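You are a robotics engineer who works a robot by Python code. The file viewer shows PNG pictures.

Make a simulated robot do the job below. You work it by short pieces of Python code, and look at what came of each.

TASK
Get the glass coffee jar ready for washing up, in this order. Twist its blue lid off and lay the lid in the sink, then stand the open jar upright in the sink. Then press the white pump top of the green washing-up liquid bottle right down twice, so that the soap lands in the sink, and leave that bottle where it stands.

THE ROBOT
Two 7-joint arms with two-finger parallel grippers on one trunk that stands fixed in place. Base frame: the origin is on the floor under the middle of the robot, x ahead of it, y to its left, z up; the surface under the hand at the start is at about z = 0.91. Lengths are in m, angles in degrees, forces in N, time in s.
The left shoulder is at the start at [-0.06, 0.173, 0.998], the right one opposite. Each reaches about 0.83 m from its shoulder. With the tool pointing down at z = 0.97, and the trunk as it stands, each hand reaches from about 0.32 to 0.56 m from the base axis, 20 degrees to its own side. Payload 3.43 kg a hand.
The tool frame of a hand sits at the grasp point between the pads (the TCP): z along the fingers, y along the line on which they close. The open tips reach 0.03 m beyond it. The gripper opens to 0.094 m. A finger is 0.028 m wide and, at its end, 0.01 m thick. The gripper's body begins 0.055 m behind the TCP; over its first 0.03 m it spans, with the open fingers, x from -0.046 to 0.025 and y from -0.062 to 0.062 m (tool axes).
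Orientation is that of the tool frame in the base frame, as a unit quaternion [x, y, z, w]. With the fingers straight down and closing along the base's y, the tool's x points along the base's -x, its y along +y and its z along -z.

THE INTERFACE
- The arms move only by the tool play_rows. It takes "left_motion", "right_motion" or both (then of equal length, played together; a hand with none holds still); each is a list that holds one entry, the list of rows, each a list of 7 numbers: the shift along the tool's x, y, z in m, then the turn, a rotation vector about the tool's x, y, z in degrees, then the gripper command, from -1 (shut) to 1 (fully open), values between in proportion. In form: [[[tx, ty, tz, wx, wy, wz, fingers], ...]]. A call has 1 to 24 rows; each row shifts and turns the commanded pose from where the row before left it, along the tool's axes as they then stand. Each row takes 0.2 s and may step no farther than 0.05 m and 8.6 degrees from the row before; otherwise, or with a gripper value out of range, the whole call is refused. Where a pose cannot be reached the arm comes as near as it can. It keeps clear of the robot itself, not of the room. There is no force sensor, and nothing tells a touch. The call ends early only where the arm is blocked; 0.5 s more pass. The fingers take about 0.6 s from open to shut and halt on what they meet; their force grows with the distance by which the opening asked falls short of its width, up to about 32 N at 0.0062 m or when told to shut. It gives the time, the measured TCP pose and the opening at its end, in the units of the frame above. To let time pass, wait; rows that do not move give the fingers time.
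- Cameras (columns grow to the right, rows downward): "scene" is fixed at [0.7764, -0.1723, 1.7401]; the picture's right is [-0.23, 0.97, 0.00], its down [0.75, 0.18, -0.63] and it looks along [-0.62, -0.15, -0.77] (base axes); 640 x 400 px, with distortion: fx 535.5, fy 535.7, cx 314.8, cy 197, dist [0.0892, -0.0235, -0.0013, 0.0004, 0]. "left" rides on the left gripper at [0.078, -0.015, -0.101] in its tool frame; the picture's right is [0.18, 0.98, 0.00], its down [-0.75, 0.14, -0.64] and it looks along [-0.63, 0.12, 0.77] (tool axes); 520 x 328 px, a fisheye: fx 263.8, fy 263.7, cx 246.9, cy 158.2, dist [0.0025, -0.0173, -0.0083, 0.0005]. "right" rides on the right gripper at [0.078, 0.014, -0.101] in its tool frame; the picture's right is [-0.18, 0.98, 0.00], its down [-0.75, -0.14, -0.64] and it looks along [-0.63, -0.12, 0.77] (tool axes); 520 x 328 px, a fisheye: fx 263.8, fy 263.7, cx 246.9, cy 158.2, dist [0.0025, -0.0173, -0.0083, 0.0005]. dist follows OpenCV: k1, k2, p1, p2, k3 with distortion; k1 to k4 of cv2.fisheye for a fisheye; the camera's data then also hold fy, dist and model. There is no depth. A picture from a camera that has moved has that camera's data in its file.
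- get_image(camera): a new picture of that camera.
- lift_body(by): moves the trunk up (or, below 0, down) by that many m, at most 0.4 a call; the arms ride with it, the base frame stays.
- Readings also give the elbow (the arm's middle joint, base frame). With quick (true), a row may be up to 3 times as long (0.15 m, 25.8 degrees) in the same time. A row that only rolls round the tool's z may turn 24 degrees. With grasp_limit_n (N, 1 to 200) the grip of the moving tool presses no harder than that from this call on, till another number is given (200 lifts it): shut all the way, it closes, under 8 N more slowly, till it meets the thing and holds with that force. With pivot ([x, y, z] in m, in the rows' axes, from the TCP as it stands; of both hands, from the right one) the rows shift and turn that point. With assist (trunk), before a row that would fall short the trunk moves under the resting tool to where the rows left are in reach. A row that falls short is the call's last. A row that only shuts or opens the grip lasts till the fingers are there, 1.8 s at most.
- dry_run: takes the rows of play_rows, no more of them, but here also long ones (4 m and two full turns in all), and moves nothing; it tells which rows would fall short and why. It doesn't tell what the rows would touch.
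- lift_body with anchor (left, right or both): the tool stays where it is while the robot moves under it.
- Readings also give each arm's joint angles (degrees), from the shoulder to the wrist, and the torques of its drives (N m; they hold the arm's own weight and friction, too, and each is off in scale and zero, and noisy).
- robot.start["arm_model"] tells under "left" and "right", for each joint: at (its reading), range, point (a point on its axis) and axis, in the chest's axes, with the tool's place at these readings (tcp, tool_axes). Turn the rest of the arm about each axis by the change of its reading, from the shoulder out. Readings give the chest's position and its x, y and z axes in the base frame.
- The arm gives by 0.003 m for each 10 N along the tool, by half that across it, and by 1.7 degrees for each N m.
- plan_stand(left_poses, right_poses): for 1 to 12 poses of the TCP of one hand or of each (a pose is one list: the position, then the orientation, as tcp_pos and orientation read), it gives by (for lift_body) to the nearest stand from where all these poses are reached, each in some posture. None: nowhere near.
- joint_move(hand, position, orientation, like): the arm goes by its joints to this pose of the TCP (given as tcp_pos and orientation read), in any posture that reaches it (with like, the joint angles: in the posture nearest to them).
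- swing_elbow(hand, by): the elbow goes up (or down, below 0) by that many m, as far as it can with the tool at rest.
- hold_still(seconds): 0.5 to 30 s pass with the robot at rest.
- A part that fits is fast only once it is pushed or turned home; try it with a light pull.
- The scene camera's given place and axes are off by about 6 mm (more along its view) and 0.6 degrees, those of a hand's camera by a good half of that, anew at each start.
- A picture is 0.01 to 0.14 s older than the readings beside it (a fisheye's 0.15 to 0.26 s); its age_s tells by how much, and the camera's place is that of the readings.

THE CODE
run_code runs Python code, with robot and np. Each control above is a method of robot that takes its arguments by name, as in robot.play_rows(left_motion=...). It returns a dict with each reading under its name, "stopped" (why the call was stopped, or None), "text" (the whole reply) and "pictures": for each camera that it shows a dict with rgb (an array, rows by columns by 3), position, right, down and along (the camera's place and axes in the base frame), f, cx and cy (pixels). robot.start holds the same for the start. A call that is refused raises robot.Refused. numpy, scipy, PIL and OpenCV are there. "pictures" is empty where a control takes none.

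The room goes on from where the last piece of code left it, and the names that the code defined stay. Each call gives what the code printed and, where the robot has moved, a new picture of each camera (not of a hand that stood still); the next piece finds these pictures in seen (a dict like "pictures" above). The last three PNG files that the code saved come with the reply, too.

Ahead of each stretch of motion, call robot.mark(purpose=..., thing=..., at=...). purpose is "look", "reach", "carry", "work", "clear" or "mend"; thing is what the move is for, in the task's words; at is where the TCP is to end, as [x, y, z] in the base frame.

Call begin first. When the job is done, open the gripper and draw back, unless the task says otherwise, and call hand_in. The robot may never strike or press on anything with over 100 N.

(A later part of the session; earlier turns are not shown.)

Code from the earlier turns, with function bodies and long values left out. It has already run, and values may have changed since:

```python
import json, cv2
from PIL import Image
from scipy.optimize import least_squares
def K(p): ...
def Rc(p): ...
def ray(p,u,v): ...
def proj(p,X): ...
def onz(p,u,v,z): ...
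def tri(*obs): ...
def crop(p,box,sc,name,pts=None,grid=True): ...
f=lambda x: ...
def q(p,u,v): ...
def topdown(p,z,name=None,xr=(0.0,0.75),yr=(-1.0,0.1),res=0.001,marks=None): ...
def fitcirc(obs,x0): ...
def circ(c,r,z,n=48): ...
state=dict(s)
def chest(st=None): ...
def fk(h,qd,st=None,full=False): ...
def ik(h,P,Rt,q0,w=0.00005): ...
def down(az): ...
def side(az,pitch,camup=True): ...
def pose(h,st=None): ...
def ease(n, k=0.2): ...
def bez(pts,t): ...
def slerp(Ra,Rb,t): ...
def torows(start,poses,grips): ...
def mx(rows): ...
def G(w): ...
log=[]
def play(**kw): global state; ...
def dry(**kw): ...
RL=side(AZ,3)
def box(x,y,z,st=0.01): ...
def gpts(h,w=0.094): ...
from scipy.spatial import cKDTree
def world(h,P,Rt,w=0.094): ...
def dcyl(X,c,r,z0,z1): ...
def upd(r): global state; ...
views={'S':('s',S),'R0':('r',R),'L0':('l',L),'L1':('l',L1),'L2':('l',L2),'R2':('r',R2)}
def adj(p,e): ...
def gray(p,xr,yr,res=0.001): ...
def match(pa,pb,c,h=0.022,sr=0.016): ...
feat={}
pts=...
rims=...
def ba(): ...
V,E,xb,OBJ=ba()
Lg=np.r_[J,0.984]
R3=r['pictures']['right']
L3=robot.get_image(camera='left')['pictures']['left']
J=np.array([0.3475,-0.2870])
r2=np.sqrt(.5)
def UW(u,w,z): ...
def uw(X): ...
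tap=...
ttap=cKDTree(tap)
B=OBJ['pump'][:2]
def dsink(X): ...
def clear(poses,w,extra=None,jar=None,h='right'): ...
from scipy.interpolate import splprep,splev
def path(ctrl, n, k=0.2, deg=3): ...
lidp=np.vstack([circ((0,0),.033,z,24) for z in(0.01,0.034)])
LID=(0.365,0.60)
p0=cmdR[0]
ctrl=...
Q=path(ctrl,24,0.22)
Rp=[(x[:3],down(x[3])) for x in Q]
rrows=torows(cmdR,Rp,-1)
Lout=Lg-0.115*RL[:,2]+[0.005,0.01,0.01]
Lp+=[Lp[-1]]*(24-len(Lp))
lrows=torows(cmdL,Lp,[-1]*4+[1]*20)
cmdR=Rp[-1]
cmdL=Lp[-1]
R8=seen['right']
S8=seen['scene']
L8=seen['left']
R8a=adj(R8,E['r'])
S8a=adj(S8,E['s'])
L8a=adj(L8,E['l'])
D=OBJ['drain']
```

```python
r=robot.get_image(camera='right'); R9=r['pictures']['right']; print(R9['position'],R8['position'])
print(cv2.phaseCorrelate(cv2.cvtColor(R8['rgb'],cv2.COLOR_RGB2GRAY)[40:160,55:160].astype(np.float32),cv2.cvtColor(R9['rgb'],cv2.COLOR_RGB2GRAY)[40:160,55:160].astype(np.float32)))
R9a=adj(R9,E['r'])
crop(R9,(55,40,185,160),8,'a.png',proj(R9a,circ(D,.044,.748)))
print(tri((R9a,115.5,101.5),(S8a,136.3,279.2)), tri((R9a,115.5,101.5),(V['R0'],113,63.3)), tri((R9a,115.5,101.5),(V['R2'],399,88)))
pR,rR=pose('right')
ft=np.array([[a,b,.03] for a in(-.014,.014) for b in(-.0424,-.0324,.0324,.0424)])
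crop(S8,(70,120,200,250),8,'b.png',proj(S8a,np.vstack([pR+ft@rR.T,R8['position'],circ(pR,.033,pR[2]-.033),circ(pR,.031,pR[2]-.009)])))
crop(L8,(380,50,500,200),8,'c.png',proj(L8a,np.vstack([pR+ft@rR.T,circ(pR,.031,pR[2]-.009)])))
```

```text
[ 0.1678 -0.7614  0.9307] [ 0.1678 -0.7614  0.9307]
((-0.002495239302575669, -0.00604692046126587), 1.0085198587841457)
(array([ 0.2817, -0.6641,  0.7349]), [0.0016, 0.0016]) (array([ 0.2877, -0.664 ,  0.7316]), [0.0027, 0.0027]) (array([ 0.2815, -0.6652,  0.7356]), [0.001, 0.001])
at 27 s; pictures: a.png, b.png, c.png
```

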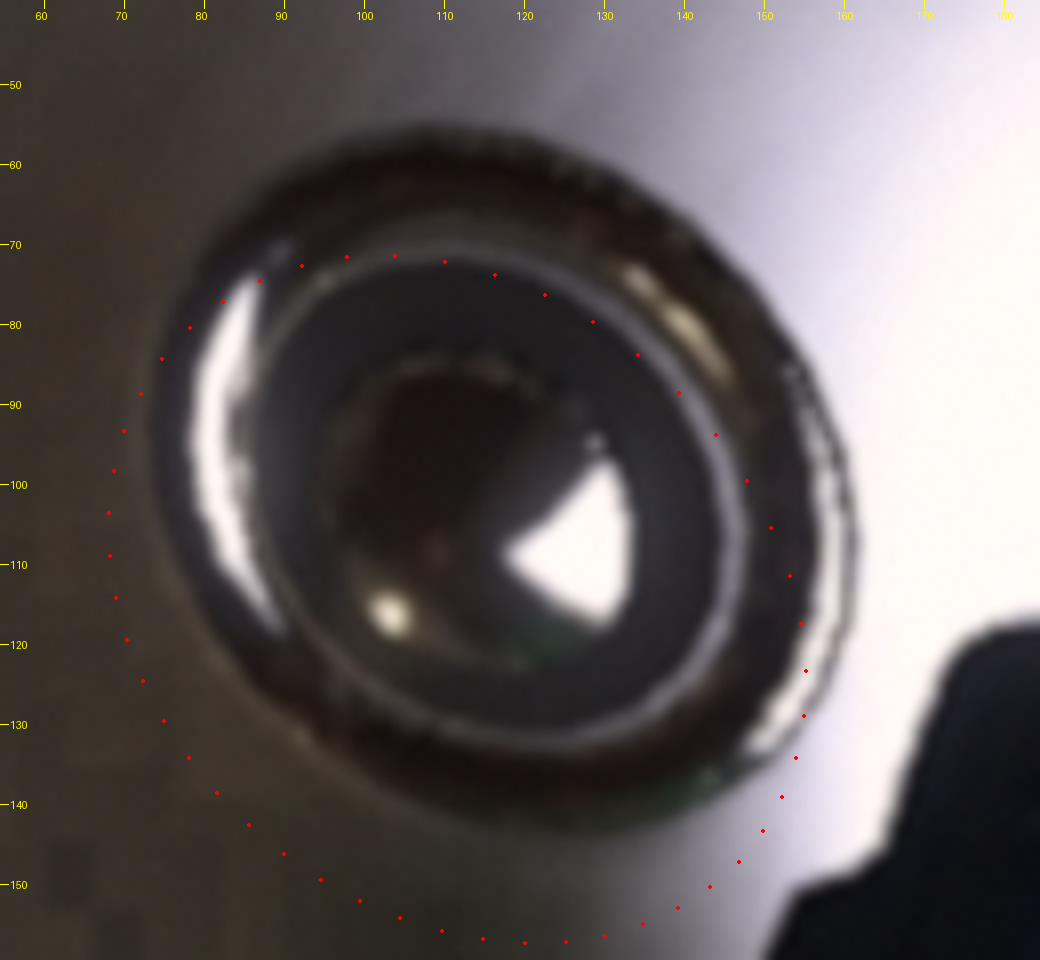

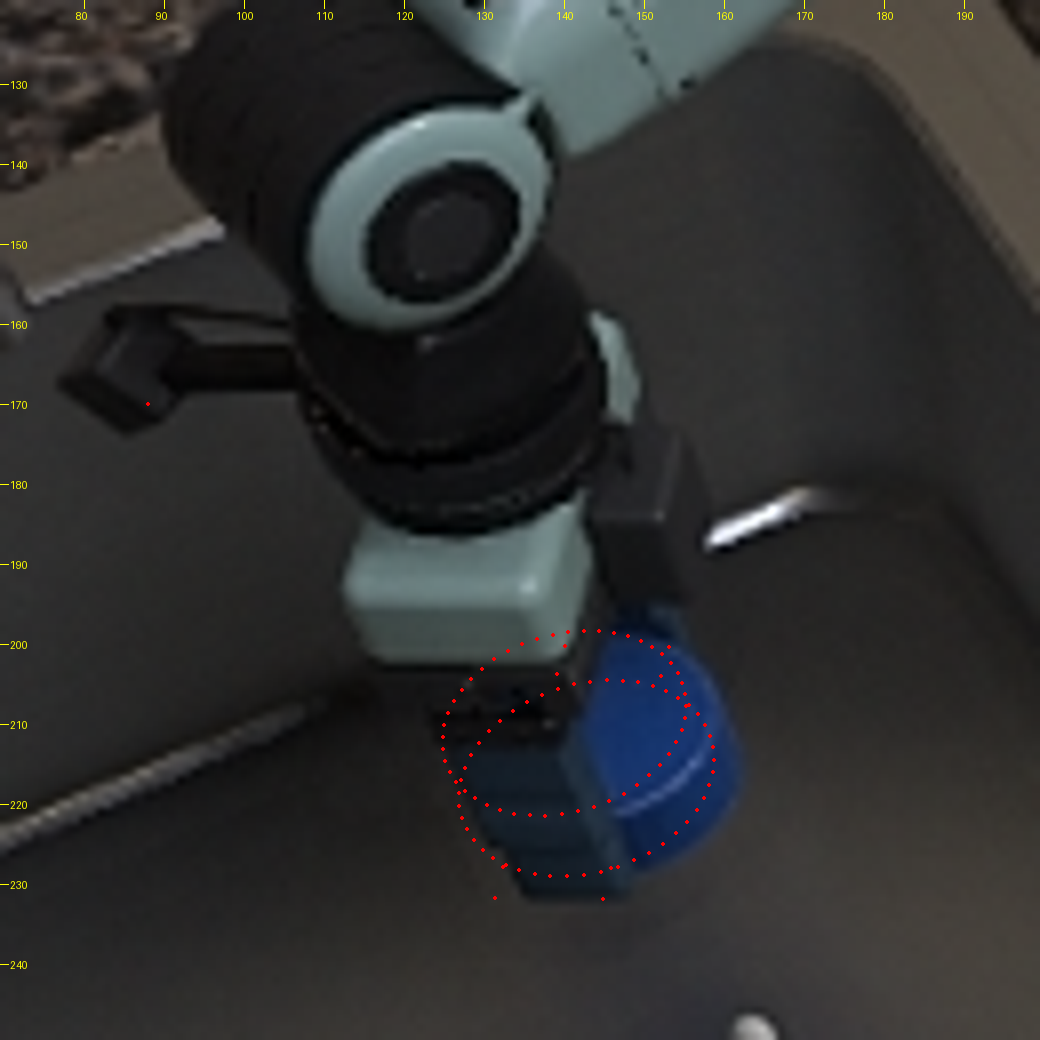

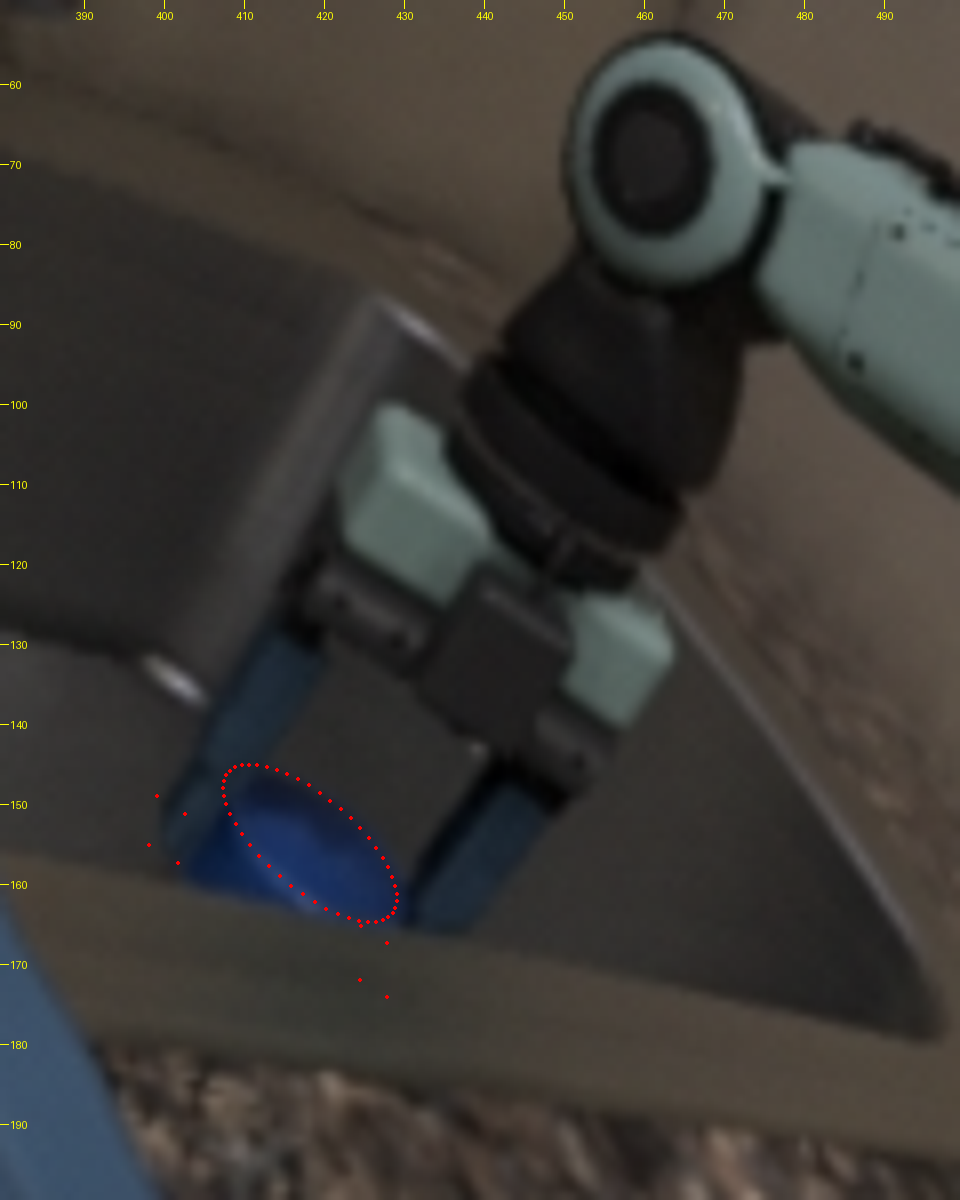

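```python
views['R9']=('r',R9); views['L3']=('l',L3); views['L8']=('l',L8); views['R3']=('r',R3)
pts['drain']['R9']=(115.5,101.5)
pts['pump']['L3']=(370,115.3); pts['pump']['S']=(173.6,266.4)
pts['nozzle']['L3']=(398.5,123.5)
st3=[l for l in log if abs(l['t']-11.9)<0.06][0]
p3,r3=pose('right',st3); p3l,r3l=pose('left',st3); p9,r9=pose('right')
known=[('R3',p3+r3@[-.014,-.047,.03],(180.3,156),1.5),('R3',p3+r3@[-.014,.047,.03],(330,135),1.5),
       ('R3',p3+r3@[.014,-.047,.03],(166,120.3),2),('R3',p3+r3@[.014,.047,.03],(329.7,93.3),2),
       ('S',p3+r3@[.014,.052,.03],(264.3,262),1),('S',p3+r3@[.014,-.052,.03],(334.7,254.1),1),
       ('S',p9+r9@[0,-.0424,.03],(141.2,231.9),1)]
print([(k,proj(V[k] if k in V else adj(views[k][1],E[views[k][0]]),X)[0].round(1),uv) for k,X,uv,_ in known])
def ba():
    names=list(pts); X0=[tri(*[(views[k][1],*uv) for k,uv in pts[n].items()])[0] for n in names]
    x0=np.r_[np.zeros(18),[.345,-.293,1.08,.03,.91],np.ravel(X0)]
    def cams(x): 
        E={'s':x[0:6],'r':x[6:12],'l':x[12:18]}; return {k:adj(p,E[c]) for k,(c,p) in views.items()},E
    def res(x):
        V,E=cams(x); r=[]
        for c,e in E.items():
            sc=1 if c=='s' else .55
            r+=list(e[:3]/(0.004*sc)*[1,1,.6])+list(e[3:]/np.radians(0.4*sc))
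        r.append((x[22]-0.91)/0.005)
        for k,pp in rims.items():
            for u,v in pp:
                X=onz(V[k],u,v,x[20]); d=X[:2]-x[18:20]; Y=np.r_[x[18:20]+d/np.linalg.norm(d)*x[21],x[20]]
                r+=list((proj(V[k],Y)[0]-[u,v])/2.0)
        for i,n in enumerate(names):
            for k,uv in pts[n].items(): r+=list((proj(V[k],x[23+3*i:26+3*i])[0]-uv)/0.9)
        for ob in feat.values():
            X=onz(V['S'],*ob['S'],x[22])
            for k,uv in ob.items():
                if k!='S': r+=list((proj(V[k],X)[0]-uv)/1.3)
        for k,X,uv,sg in known: r+=list((proj(V[k],X)[0]-uv)/sg)
        return np.array(r)
    o=least_squares(res,x0,loss='soft_l1',x_scale=0.01)
    V,E=cams(o.x); print('rms',np.sqrt(np.mean(o.fun**2)).round(2))
    for c,e in E.items(): print(c,(e[:3]*1000).round(1),np.degrees(e[3:]).round(2))
    print('lid',o.x[18:22].round(4),'counter',o.x[22].round(4))
    out={}
    for i,n in enumerate(names): out[n]=o.x[23+3*i:26+3*i]; print(n,out[n].round(4),{k:(proj(V[k],out[n])[0]-uv).round(1).tolist() for k,uv in pts[n].items()})
    print([(k,(proj(V[k],X)[0]-uv).round(1).tolist()) for k,X,uv,_ in known])
    return V,E,o.x,out
V,E,xb,OBJ=ba()
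```

```text
[('R3', array([179.9, 154.4]), (180.3, 156)), ('R3', array([328.1, 133.7]), (330, 135)), ('R3', array([165.3, 117.6]), (166, 120.3)), ('R3', array([328.2,  92.6]), (329.7, 93.3)), ('S', array([264.2, 262. ]), (264.3, 262)), ('S', array([334.8, 254.2]), (334.7, 254.1)), ('S', array([138.1, 231.8]), (141.2, 231.9))]
rms 0.58
s [2.7 2.4 8.8] [-0.24  0.41  0.46]
r [-3.4 -2.7 -2.5] [ 0.42  0.63 -0.21]
l [-0.7  1.5  4. ] [-0.53  0.14  0.28]
lid [ 0.3452 -0.2897  1.0754  0.0299] counter 0.9105
pump [ 0.3398 -0.5179  0.9271] {'S': [0.5, 0.2], 'R0': [0.2, -0.4], 'L1': [0.2, 1.4], 'R2': [0.6, -1.0], 'L2': [2.1, 0.1], 'L3': [-0.2, -1.1]}
nozzle [ 0.3043 -0.5517  0.9246] {'S': [0.4, -1.3], 'R0': [0.3, 0.9], 'L1': [0.1, 1.6], 'R2': [1.3, -0.6], 'L3': [0.1, 0.2]}
drain [ 0.283  -0.666   0.7349] {'S': [-0.1, 0.5], 'R0': [-1.5, -1.7], 'R2': [1.0, -1.1], 'R9': [0.2, 0.3]}
[('R3', [0.1, -0.7]), ('R3', [-2.0, -0.7]), ('R3', [-0.3, -1.5]), ('R3', [-1.7, 0.1]), ('S', [0.2, -0.1]), ('S', [0.0, -0.0]), ('S', [-1.4, -0.2])]
at 27 s; pictures: none, as the robot has not moved
```

```python
robot.mark(purpose='carry',thing='blue lid',at=UW(*LID,0.766).tolist())
Rp=[(UW(*LID,z),down(-78)) for z in(0.822,0.807,0.792,0.780,0.772,0.767,0.764)]
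r=play(right_motion=torows(cmdR,Rp,-1)); cmdR=Rp[-1]
```

```text
t: 28.8
left_tcp_pos: [0.2705, -0.1985, 0.9996]
left_orientation: [0.671, -0.275, 0.637, 0.264]
left_finger_gap: 0.0942
left_joint angles: [-42.9, 34.6, 9.6, 137.1, 8.3, -71.0, 153.2]
left_joint torques: [-3.47, -10.38, 2.86, -3.75, -0.47, -1.04, -0.04]
left_elbow: [0.1335, 0.1148, 1.2516]
right_tcp_pos: [0.1658, -0.683, 0.7743]
right_orientation: [0.777, -0.629, 0.003, -0.003]
right_finger_gap: 0.0647
right_joint angles: [98.2, 61.9, 82.0, 66.2, -73.0, 76.1, -135.5]
right_joint torques: [0.34, -13.22, 2.3, 0.96, -0.09, -0.09, -0.01]
right_elbow: [-0.0609, -0.4952, 1.037]
right joints allow a turn about the tool's z of: [360.0, -30.0]
trunk travel left (down, up): [-0.275, 0.06]
chest position: [-0.0895, 0.0019, 1.0027]
chest axes: [[0.9892, -0.0002, -0.1463], [0.0, 1.0, -0.0013], [0.1463, 0.0013, 0.9892]]
at 29 s; pictures: scene, right
```

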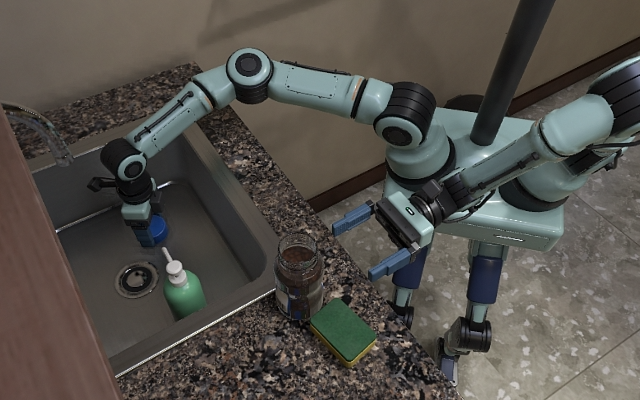

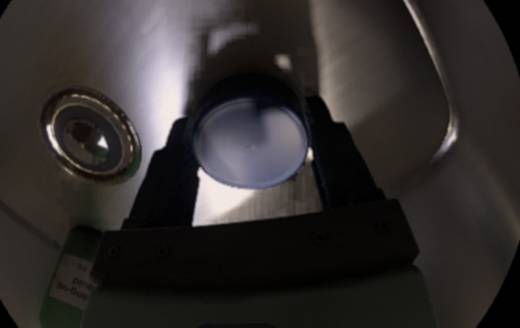

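```python
S8a=adj(S8,E['s'])
mouth=[(278.5,247),(280.5,239.5),(287,234.3),(297,232),(307,234.3),(313.5,240),(316,247.5),(313,256),(306,262),(297,264),(288,262),(281,255.5)]
def rs(x): return [np.hypot(*(onz(S8a,u,v,1.071)[:2]-x[:2]))-x[2] for u,v in mouth]
x=least_squares(rs,[.345,-.29,.03]).x; print(x.round(4)); J=x[:2].copy()
robot.mark(purpose='clear',thing='blue lid',at=UW(*LID,0.83).tolist())
Rp=[(UW(*LID,z),down(-78)) for z in(0.771,0.772,0.773,0.776)]
rows1=torows(cmdR,Rp,[-1,G(0.074),G(0.084),G(0.084)])
ctrl=[np.r_[UW(*LID,0.776),-78],np.r_[UW(*LID,0.86),-78],np.r_[UW(LID[0],LID[1]-.015,0.99),-80],np.r_[UW(.27,.52,1.07),-84],np.r_[UW(.10,.48,1.15),-85],np.r_[J,1.15,-85],np.r_[J,1.125,-85]]
Q=path(ctrl,20,0.22); Rp2=[(x[:3],down(x[3])) for x in Q]
rows2=torows(Rp[-1],Rp2,G(0.084)); print(mx(rows2)); print(clear(Rp2,0.084,None,(J,.9,1.074)))
print('left',min(cKDTree(world('left',*cmdL)).query(world('right',*b))[0].min() for b in Rp2))
r=dry(right_motion=rows1+rows2)
if 'every row' in r['text']:
    r=play(right_motion=rows1)
    robot.mark(purpose='reach',thing='open glass coffee jar',at=[float(J[0]),float(J[1]),1.083])
    if r['right_finger_gap']>0.075:
        r=play(right_motion=rows2); cmdR=Rp2[-1]
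```

```text
[ 0.3474 -0.2921  0.028 ]
(20, np.float64(0.0401), np.float64(1.01))
{'sink': 0.027, 'tap': 0.058, 'bottle': 0.105, 'jar': 0.021}
left 0.09294044466270951
every row is in reach
t: 30.2
left_tcp_pos: [0.2706, -0.1995, 1.0]
left_orientation: [0.671, -0.275, 0.636, 0.263]
left_finger_gap: 0.0942
left_joint angles: [-42.9, 34.5, 9.6, 137.1, 8.3, -71.0, 153.2]
left_joint torques: [-3.49, -10.55, 2.68, -3.84, -0.49, -1.05, -0.03]
left_elbow: [0.1335, 0.1148, 1.2516]
right_tcp_pos: [0.167, -0.6833, 0.7779]
right_orientation: [0.778, -0.629, 0.004, 0.001]
right_finger_gap: 0.0839
right_joint angles: [98.5, 61.2, 81.8, 66.8, -72.8, 76.0, -135.1]
right_joint torques: [1.79, -24.53, 9.38, -1.03, 0.07, -0.03, 0.04]
right_elbow: [-0.0624, -0.493, 1.043]
right joints allow a turn about the tool's z of: [360.0, -30.0]
trunk travel left (down, up): [-0.275, 0.06]
chest position: [-0.0888, 0.0011, 1.0027]
chest axes: [[0.9892, 0.0, -0.1469], [0.0, 1.0, 0.0001], [0.1469, -0.0001, 0.9892]]
t: 34.9
left_tcp_pos: [0.2706, -0.1992, 1.0]
left_orientation: [0.671, -0.275, 0.636, 0.264]
left_finger_gap: 0.0942
left_joint angles: [-42.9, 34.4, 9.6, 137.1, 8.4, -70.8, 153.1]
left_joint torques: [-3.63, -10.68, 2.74, -3.79, -0.48, -1.05, -0.01]
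left_elbow: [0.1262, 0.1191, 1.2574]
right_tcp_pos: [0.3463, -0.2906, 1.1256]
right_orientation: [0.739, -0.674, 0.004, 0.001]
right_finger_gap: 0.0839
right_joint angles: [115.9, -15.9, 100.7, 74.0, -1.9, 89.5, -110.0]
right_joint torques: [-4.14, 3.56, 0.32, -6.09, -0.02, -0.08, -0.11]
right_elbow: [0.0547, -0.2128, 1.2966]
right joints allow a turn about the tool's z of: [320.0, -70.0]
trunk travel left (down, up): [-0.275, 0.06]
chest position: [-0.0881, -0.0009, 1.0025]
chest axes: [[0.9891, 0.0, -0.1473], [0.0, 1.0, -0.0001], [0.1473, 0.0001, 0.9891]]
at 35 s; pictures: scene, right
```

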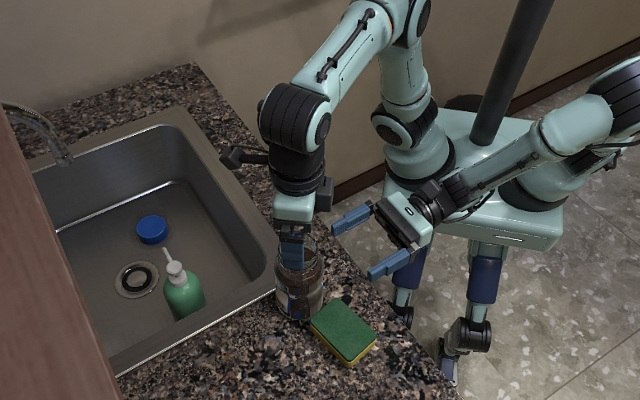

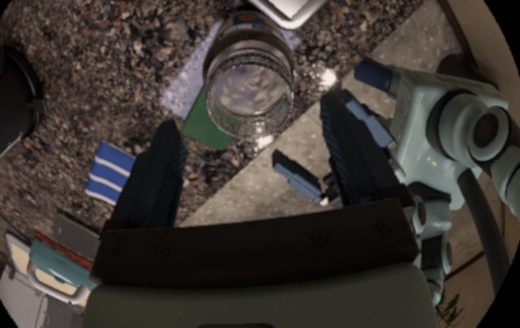

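```python
R10=seen['right']; R10a=adj(R10,E['r']); S10=seen['scene']
crop(R10,(180,0,320,160),8,'a.png',proj(R10a,circ(J,.028,1.071)))
L10=robot.get_image(camera='left')['pictures']['left']; L10a=adj(L10,E['l'])
crop(L10,(180,0,340,175),7,'b.png',proj(L10a,np.vstack([circ(J,.028,1.052),circ(J,.031,1.046),circ(J,.039,1.015),circ(J,.034,.911)])))
```

```text
at 35 s; pictures: a.png, b.png
```

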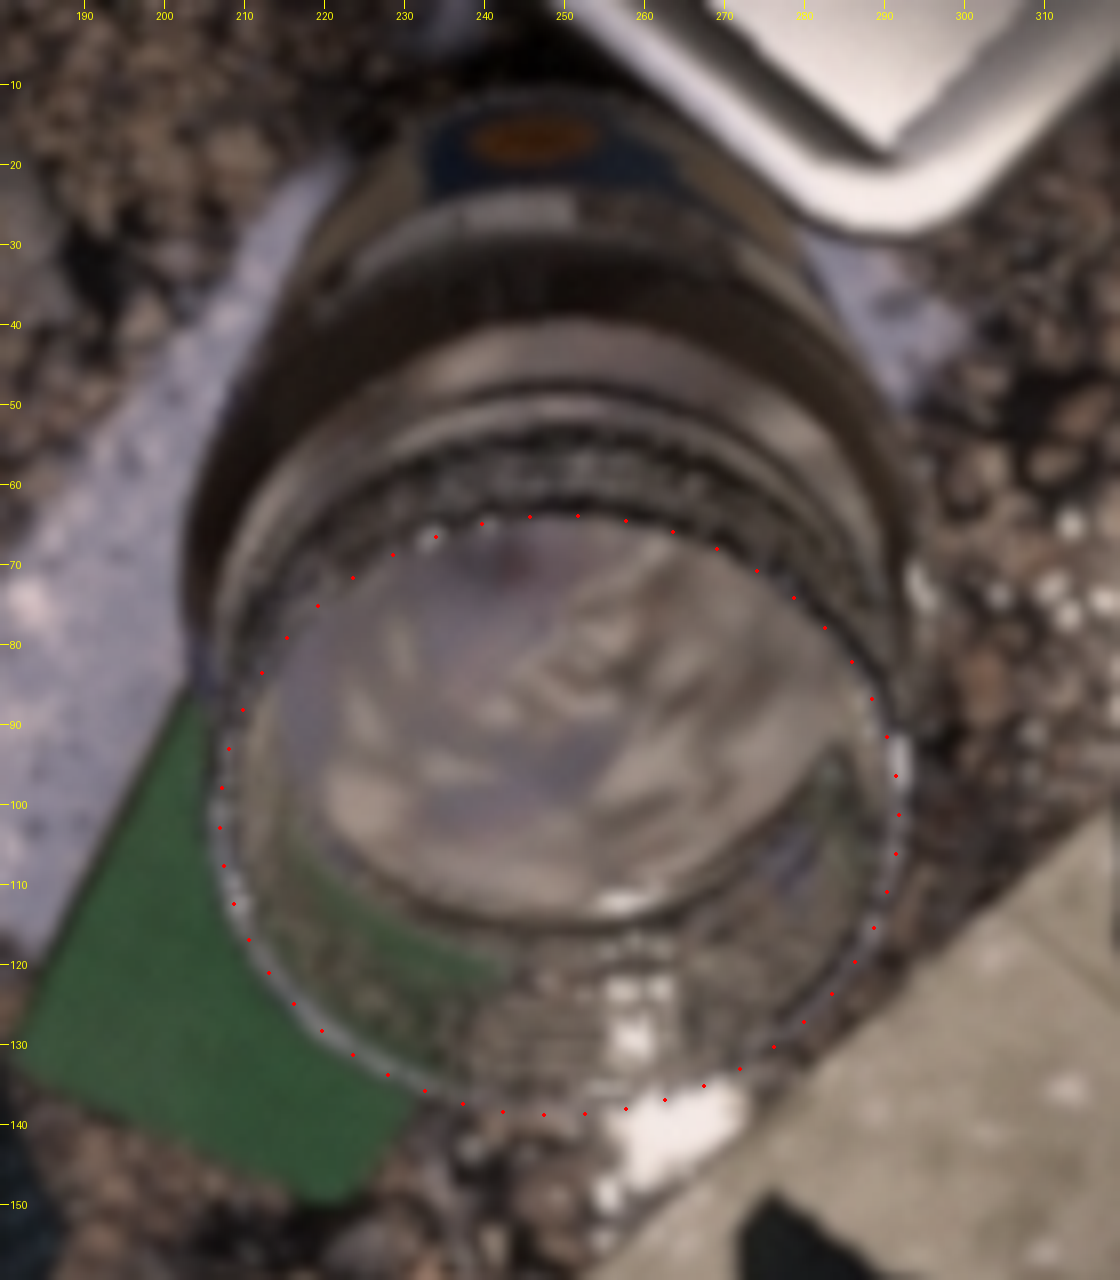

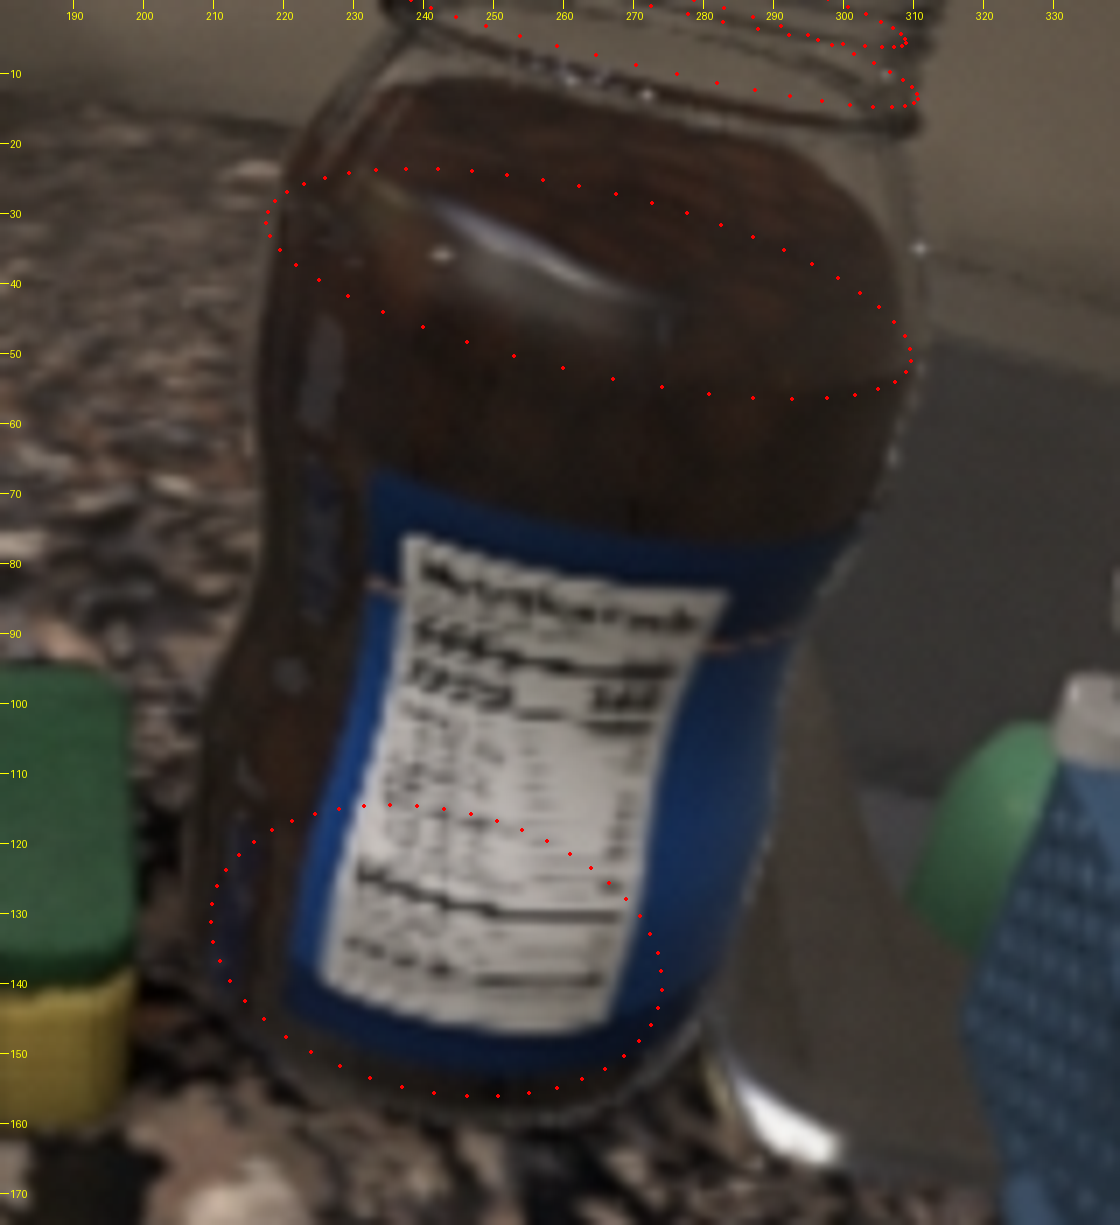

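```python
pR,rR=pose('right'); AZJ=-85
Rg=np.r_[J,1.082]
Rp=[(np.r_[pR[:2]+(J-pR[:2])*min(1,2*t),pR[2]+(Rg[2]-pR[2])*t],slerp(rR,down(AZJ),min(1,2*t))) for t in(0.2,0.5,0.8,1,1,1)]
robot.mark(purpose='reach',thing='open glass coffee jar',at=Rg.tolist())
r=play(right_motion=torows((pR,rR),Rp,[G(.084),G(.084),G(.08),G(.074),G(.064),-1])); cmdR=Rp[-1]
```

```text
t: 36.8
left_tcp_pos: [0.2706, -0.1994, 1.0]
left_orientation: [0.671, -0.276, 0.636, 0.264]
left_finger_gap: 0.0942
left_joint angles: [-42.9, 34.4, 9.6, 137.1, 8.4, -70.8, 153.1]
left_joint torques: [-3.56, -10.59, 2.67, -3.81, -0.5, -1.06, -0.02]
left_elbow: [0.1262, 0.1191, 1.2574]
right_tcp_pos: [0.3471, -0.2925, 1.0821]
right_orientation: [0.735, -0.678, -0.001, 0.0]
right_finger_gap: 0.0584
right_joint angles: [116.1, -15.9, 100.2, 82.3, -1.4, 81.4, -109.8]
right_joint torques: [-4.99, 3.38, 0.34, -6.04, -0.01, -0.2, 0.03]
right_elbow: [0.0567, -0.2121, 1.2969]
right joints allow a turn about the tool's z of: [320.0, -70.0]
trunk travel left (down, up): [-0.275, 0.06]
chest position: [-0.0881, -0.001, 1.0025]
chest axes: [[0.9891, 0.0, -0.1473], [0.0, 1.0, 0.0], [0.1473, 0.0, 0.9891]]
at 37 s; pictures: scene, right
```

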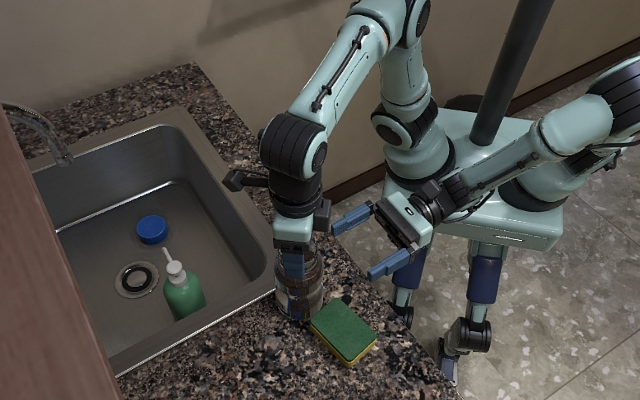

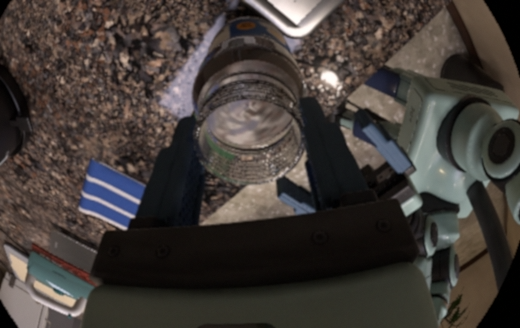

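```python
R11=seen['right']
JS=(0.27,0.533); B=OBJ['pump'][:2]
jarp=np.vstack([circ((0,0),.042,z,24) for z in np.linspace(0.04,0.172,12)])
ctrl=[np.r_[J,1.082,-85],np.r_[J,1.12,-85],np.r_[J,1.15,-85],np.r_[UW(.10,.48,1.16),-87],np.r_[UW(.24,.52,1.14),-90],np.r_[UW(*JS,1.08),-90],np.r_[UW(*JS,1.0),-90],np.r_[UW(*JS,0.926),-90]]
Q=path(ctrl,24,0.3); Rp=[(x[:3],down(x[3])) for x in Q]
rows=torows(cmdR,Rp,-1); print(mx(rows)); print(uw(Q[:,:3]).round(3)); c_=clear(Rp[3:],0.058,jarp); print(c_)
r=dry(right_motion=rows)
if 'every row' in r['text'] and min(c_.values())>0.02:
    robot.mark(purpose='carry',thing='open glass coffee jar',at=UW(*JS,0.913).tolist())
    r=play(right_motion=rows); cmdR=Rp[-1]
```

```text
(24, np.float64(0.0291), np.float64(0.55))
[[-0.039  0.452  1.088]
 [-0.039  0.452  1.099]
 [-0.038  0.452  1.113]
 [-0.033  0.453  1.131]
 [-0.016  0.457  1.144]
 [ 0.009  0.462  1.151]
 [ 0.038  0.468  1.154]
 [ 0.066  0.474  1.155]
 [ 0.094  0.481  1.155]
 [ 0.123  0.488  1.154]
 [ 0.151  0.495  1.151]
 [ 0.178  0.503  1.147]
 [ 0.205  0.511  1.14 ]
 [ 0.231  0.518  1.128]
 [ 0.251  0.525  1.109]
 [ 0.262  0.53   1.083]
 [ 0.267  0.532  1.054]
 [ 0.269  0.533  1.025]
 [ 0.27   0.533  0.998]
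 [ 0.27   0.533  0.976]
 [ 0.27   0.533  0.957]
 [ 0.27   0.533  0.943]
 [ 0.27   0.533  0.932]
 [ 0.27   0.533  0.926]]
{'sink': 0.03, 'tap': 0.067, 'bottle': 0.06, 'jar': 9.0}
every row is in reach
t: 42.1
left_tcp_pos: [0.2708, -0.1998, 0.9998]
left_orientation: [0.671, -0.276, 0.635, 0.264]
left_finger_gap: 0.0942
left_joint angles: [-42.9, 34.4, 9.6, 137.1, 8.4, -70.9, 153.1]
left_joint torques: [-3.51, -10.61, 2.71, -3.83, -0.48, -1.06, -0.03]
left_elbow: [0.1262, 0.1191, 1.2574]
right_tcp_pos: [0.185, -0.5669, 0.9237]
right_orientation: [-0.706, 0.708, 0.002, -0.001]
right_finger_gap: 0.0584
right_joint angles: [95.7, 12.6, 49.2, 91.9, -18.6, 60.1, -133.6]
right_joint torques: [-0.76, -18.75, 3.95, -6.77, 0.04, -0.07, -0.03]
right_elbow: [-0.0035, -0.3706, 1.2499]
right joints allow a turn about the tool's z of: [310.0, -70.0]
trunk travel left (down, up): [-0.275, 0.06]
chest position: [-0.0879, -0.0014, 1.0026]
chest axes: [[0.9891, 0.0001, -0.1474], [0.0, 1.0, 0.0004], [0.1474, -0.0004, 0.9891]]
at 42 s; pictures: scene, right
```

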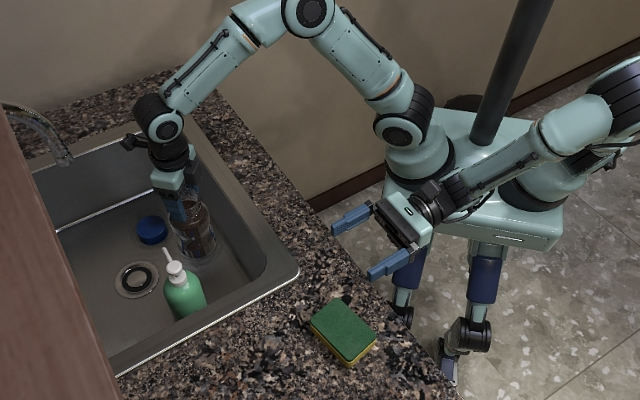

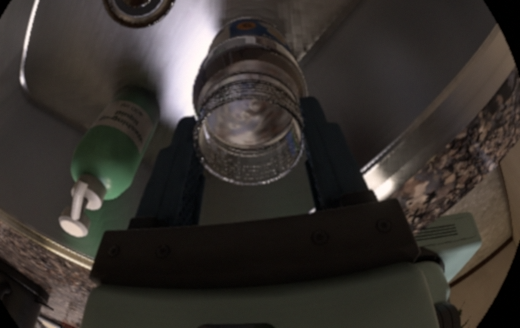

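```python
R12=seen['right']; st12=dict(state)
Rp=[(UW(*JS,z),down(-90)) for z in(0.921,0.916,0.9125,0.9105)]
r=play(right_motion=torows(cmdR,Rp,-1)); cmdR=Rp[-1]
R13=r['pictures'].get('right') or robot.get_image(camera='right')['pictures']['right']
Image.fromarray(np.hstack([x['rgb'][0:200,170:330] for x in(R11,R12,R13)])).resize((480*3,600),Image.BICUBIC).save('a.png')
```

```text
t: 43.1
left_tcp_pos: [0.2705, -0.1991, 1.0001]
left_orientation: [0.671, -0.276, 0.635, 0.264]
left_finger_gap: 0.0942
left_joint angles: [-42.9, 34.4, 9.6, 137.1, 8.3, -70.9, 153.1]
left_joint torques: [-3.57, -10.25, 2.67, -3.74, -0.5, -1.08, 0.0]
left_elbow: [0.1262, 0.1191, 1.2574]
right_tcp_pos: [0.1848, -0.5675, 0.9123]
right_orientation: [-0.706, 0.708, 0.001, 0.0]
right_finger_gap: 0.0584
right_joint angles: [94.7, 14.0, 48.6, 92.7, -20.0, 58.4, -132.6]
right_joint torques: [-1.11, -16.02, 3.4, -5.63, 0.19, -0.16, -0.1]
right_elbow: [-0.0058, -0.3741, 1.245]
right joints allow a turn about the tool's z of: [310.0, -70.0]
trunk travel left (down, up): [-0.275, 0.06]
chest position: [-0.0882, -0.0007, 1.0027]
chest axes: [[0.9891, 0.0, -0.147], [0.0, 1.0, -0.0003], [0.147, 0.0003, 0.9891]]
at 43 s; pictures: scene, right, a.png
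```

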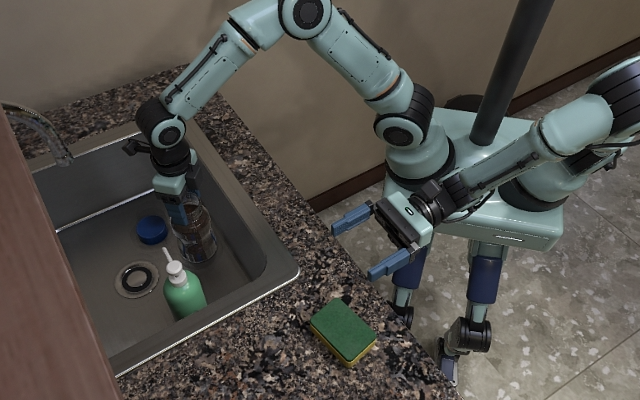

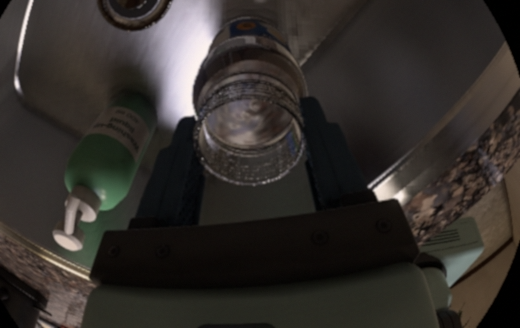

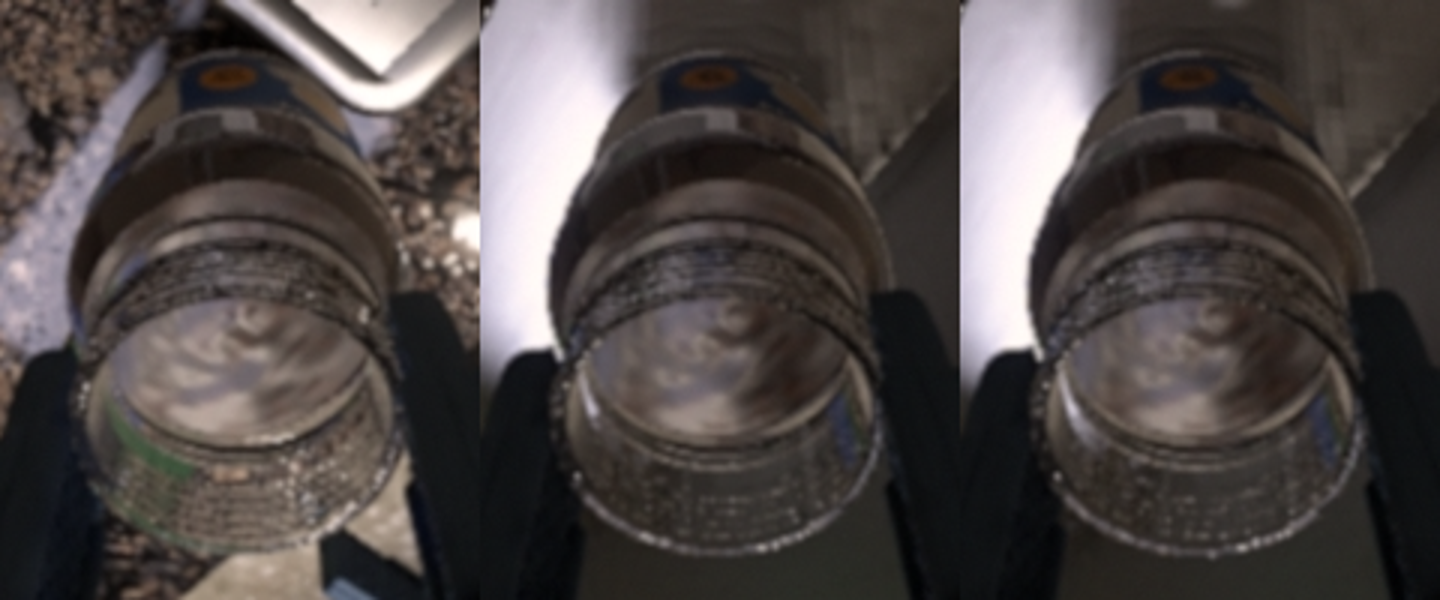

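```python
R13a=adj(R13,E['r']); R12a=adj(R12,E['r']); Pp=OBJ['pump']
M=np.vstack([circ(Pp,.0135,Pp[2],24),Pp,OBJ['nozzle']])
crop(R13,(35,165,125,270),10,'a.png',proj(R13a,M)); crop(R12,(35,155,125,260),10,'b.png',proj(R12a,M))
crop(L3,(340,95,420,160),12,'c.png',proj(V['L3'],M))
```

```text
at 43 s; pictures: a.png, b.png, c.png
```

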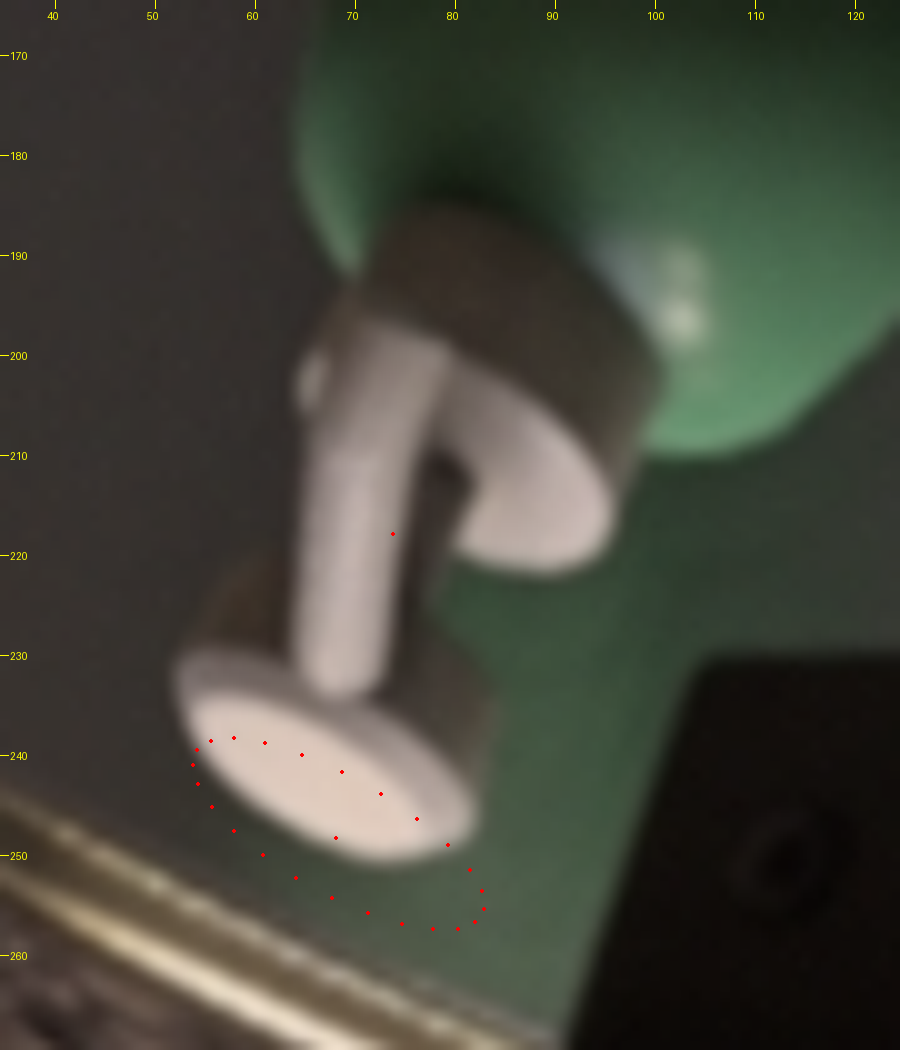

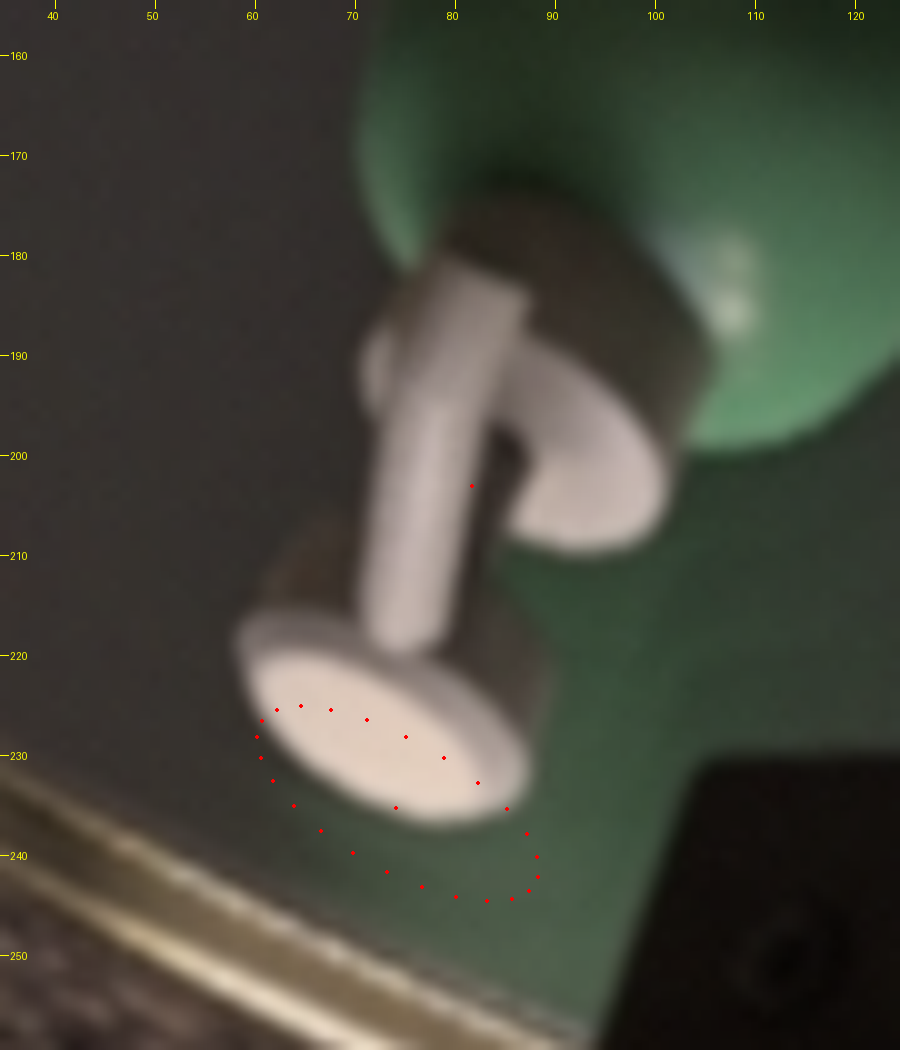

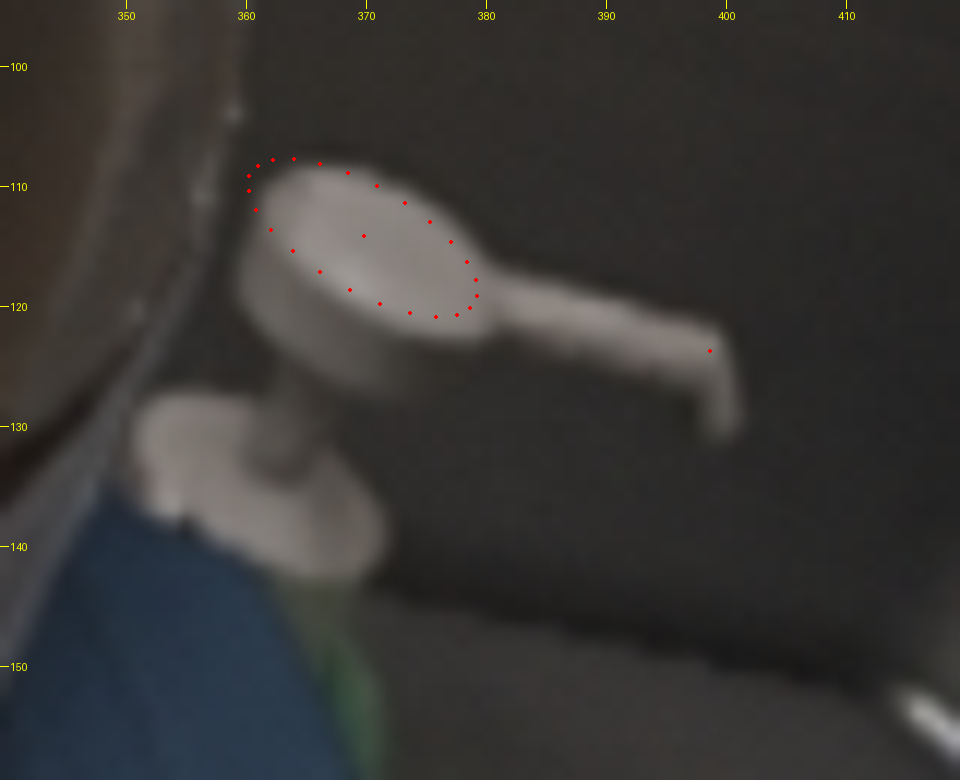

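```python
views['R13']=('r',R13); views['R12']=('r',R12)
pts['pump']['R13']=(66.3,241.8); pts['pump']['R12']=(72.3,228.2)
V,E,xb,OBJ=ba(); Pp=OBJ['pump']
def zon(p,u,v,c):
    f=lambda z:proj(p,[c[0],c[1],z[0]])[0]-[u,v]
    o=least_squares(f,[0.9]); return o.x.round(4),o.fun.round(1)
print('collar top',zon(V['R13'],80.5,209,Pp),zon(V['L3'],361,135,Pp),zon(V['S'],176.7,275.5,Pp))
M=np.vstack([circ(Pp,.0135,Pp[2]-.002,24),circ(Pp,.0135,Pp[2]-.011,24),circ(Pp,.015,Pp[2]-.029,24)])
crop(R13,(35,165,125,270),10,'a.png',proj(V['R13'],M)); crop(L3,(340,95,420,160),12,'c.png',proj(V['L3'],M))
```

```text
rms 0.61
s [2.8 1.8 6.6] [-0.28  0.38  0.48]
r [-2.9 -2.3 -3.5] [ 0.47  0.53 -0.36]
l [-0.8  1.4  4.3] [-0.59  0.13  0.31]
lid [ 0.3452 -0.2897  1.0752  0.03  ] counter 0.9097
pump [ 0.3405 -0.5213  0.9243] {'S': [-0.7, 0.8], 'R0': [-0.5, -0.6], 'L1': [0.1, 1.6], 'R2': [1.6, -1.2], 'L2': [2.1, 0.7], 'L3': [-0.5, -0.7], 'R13': [0.2, -0.0], 'R12': [0.3, 0.8]}
nozzle [ 0.3045 -0.5532  0.9235] {'S': [0.2, -1.2], 'R0': [0.5, 0.7], 'L1': [0.2, 1.5], 'R2': [1.7, -0.4], 'L3': [0.1, 0.2]}
drain [ 0.2836 -0.6661  0.7354] {'S': [0.3, 0.3], 'R0': [-0.8, -1.5], 'R2': [1.5, -0.7], 'R9': [0.0, 0.1]}
[('R3', [0.2, -1.3]), ('R3', [-2.7, -0.8]), ('R3', [-0.1, -2.0]), ('R3', [-2.6, 0.2]), ('S', [0.5, -0.3]), ('S', [0.1, -0.2]), ('S', [-0.8, -0.4])]
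collar top (array([0.8897]), array([0.5, 0.2])) (array([0.8925]), array([-1.8, -1. ])) (array([0.8957]), array([-0.5,  0.2]))
at 43 s; pictures: a.png, c.png
```

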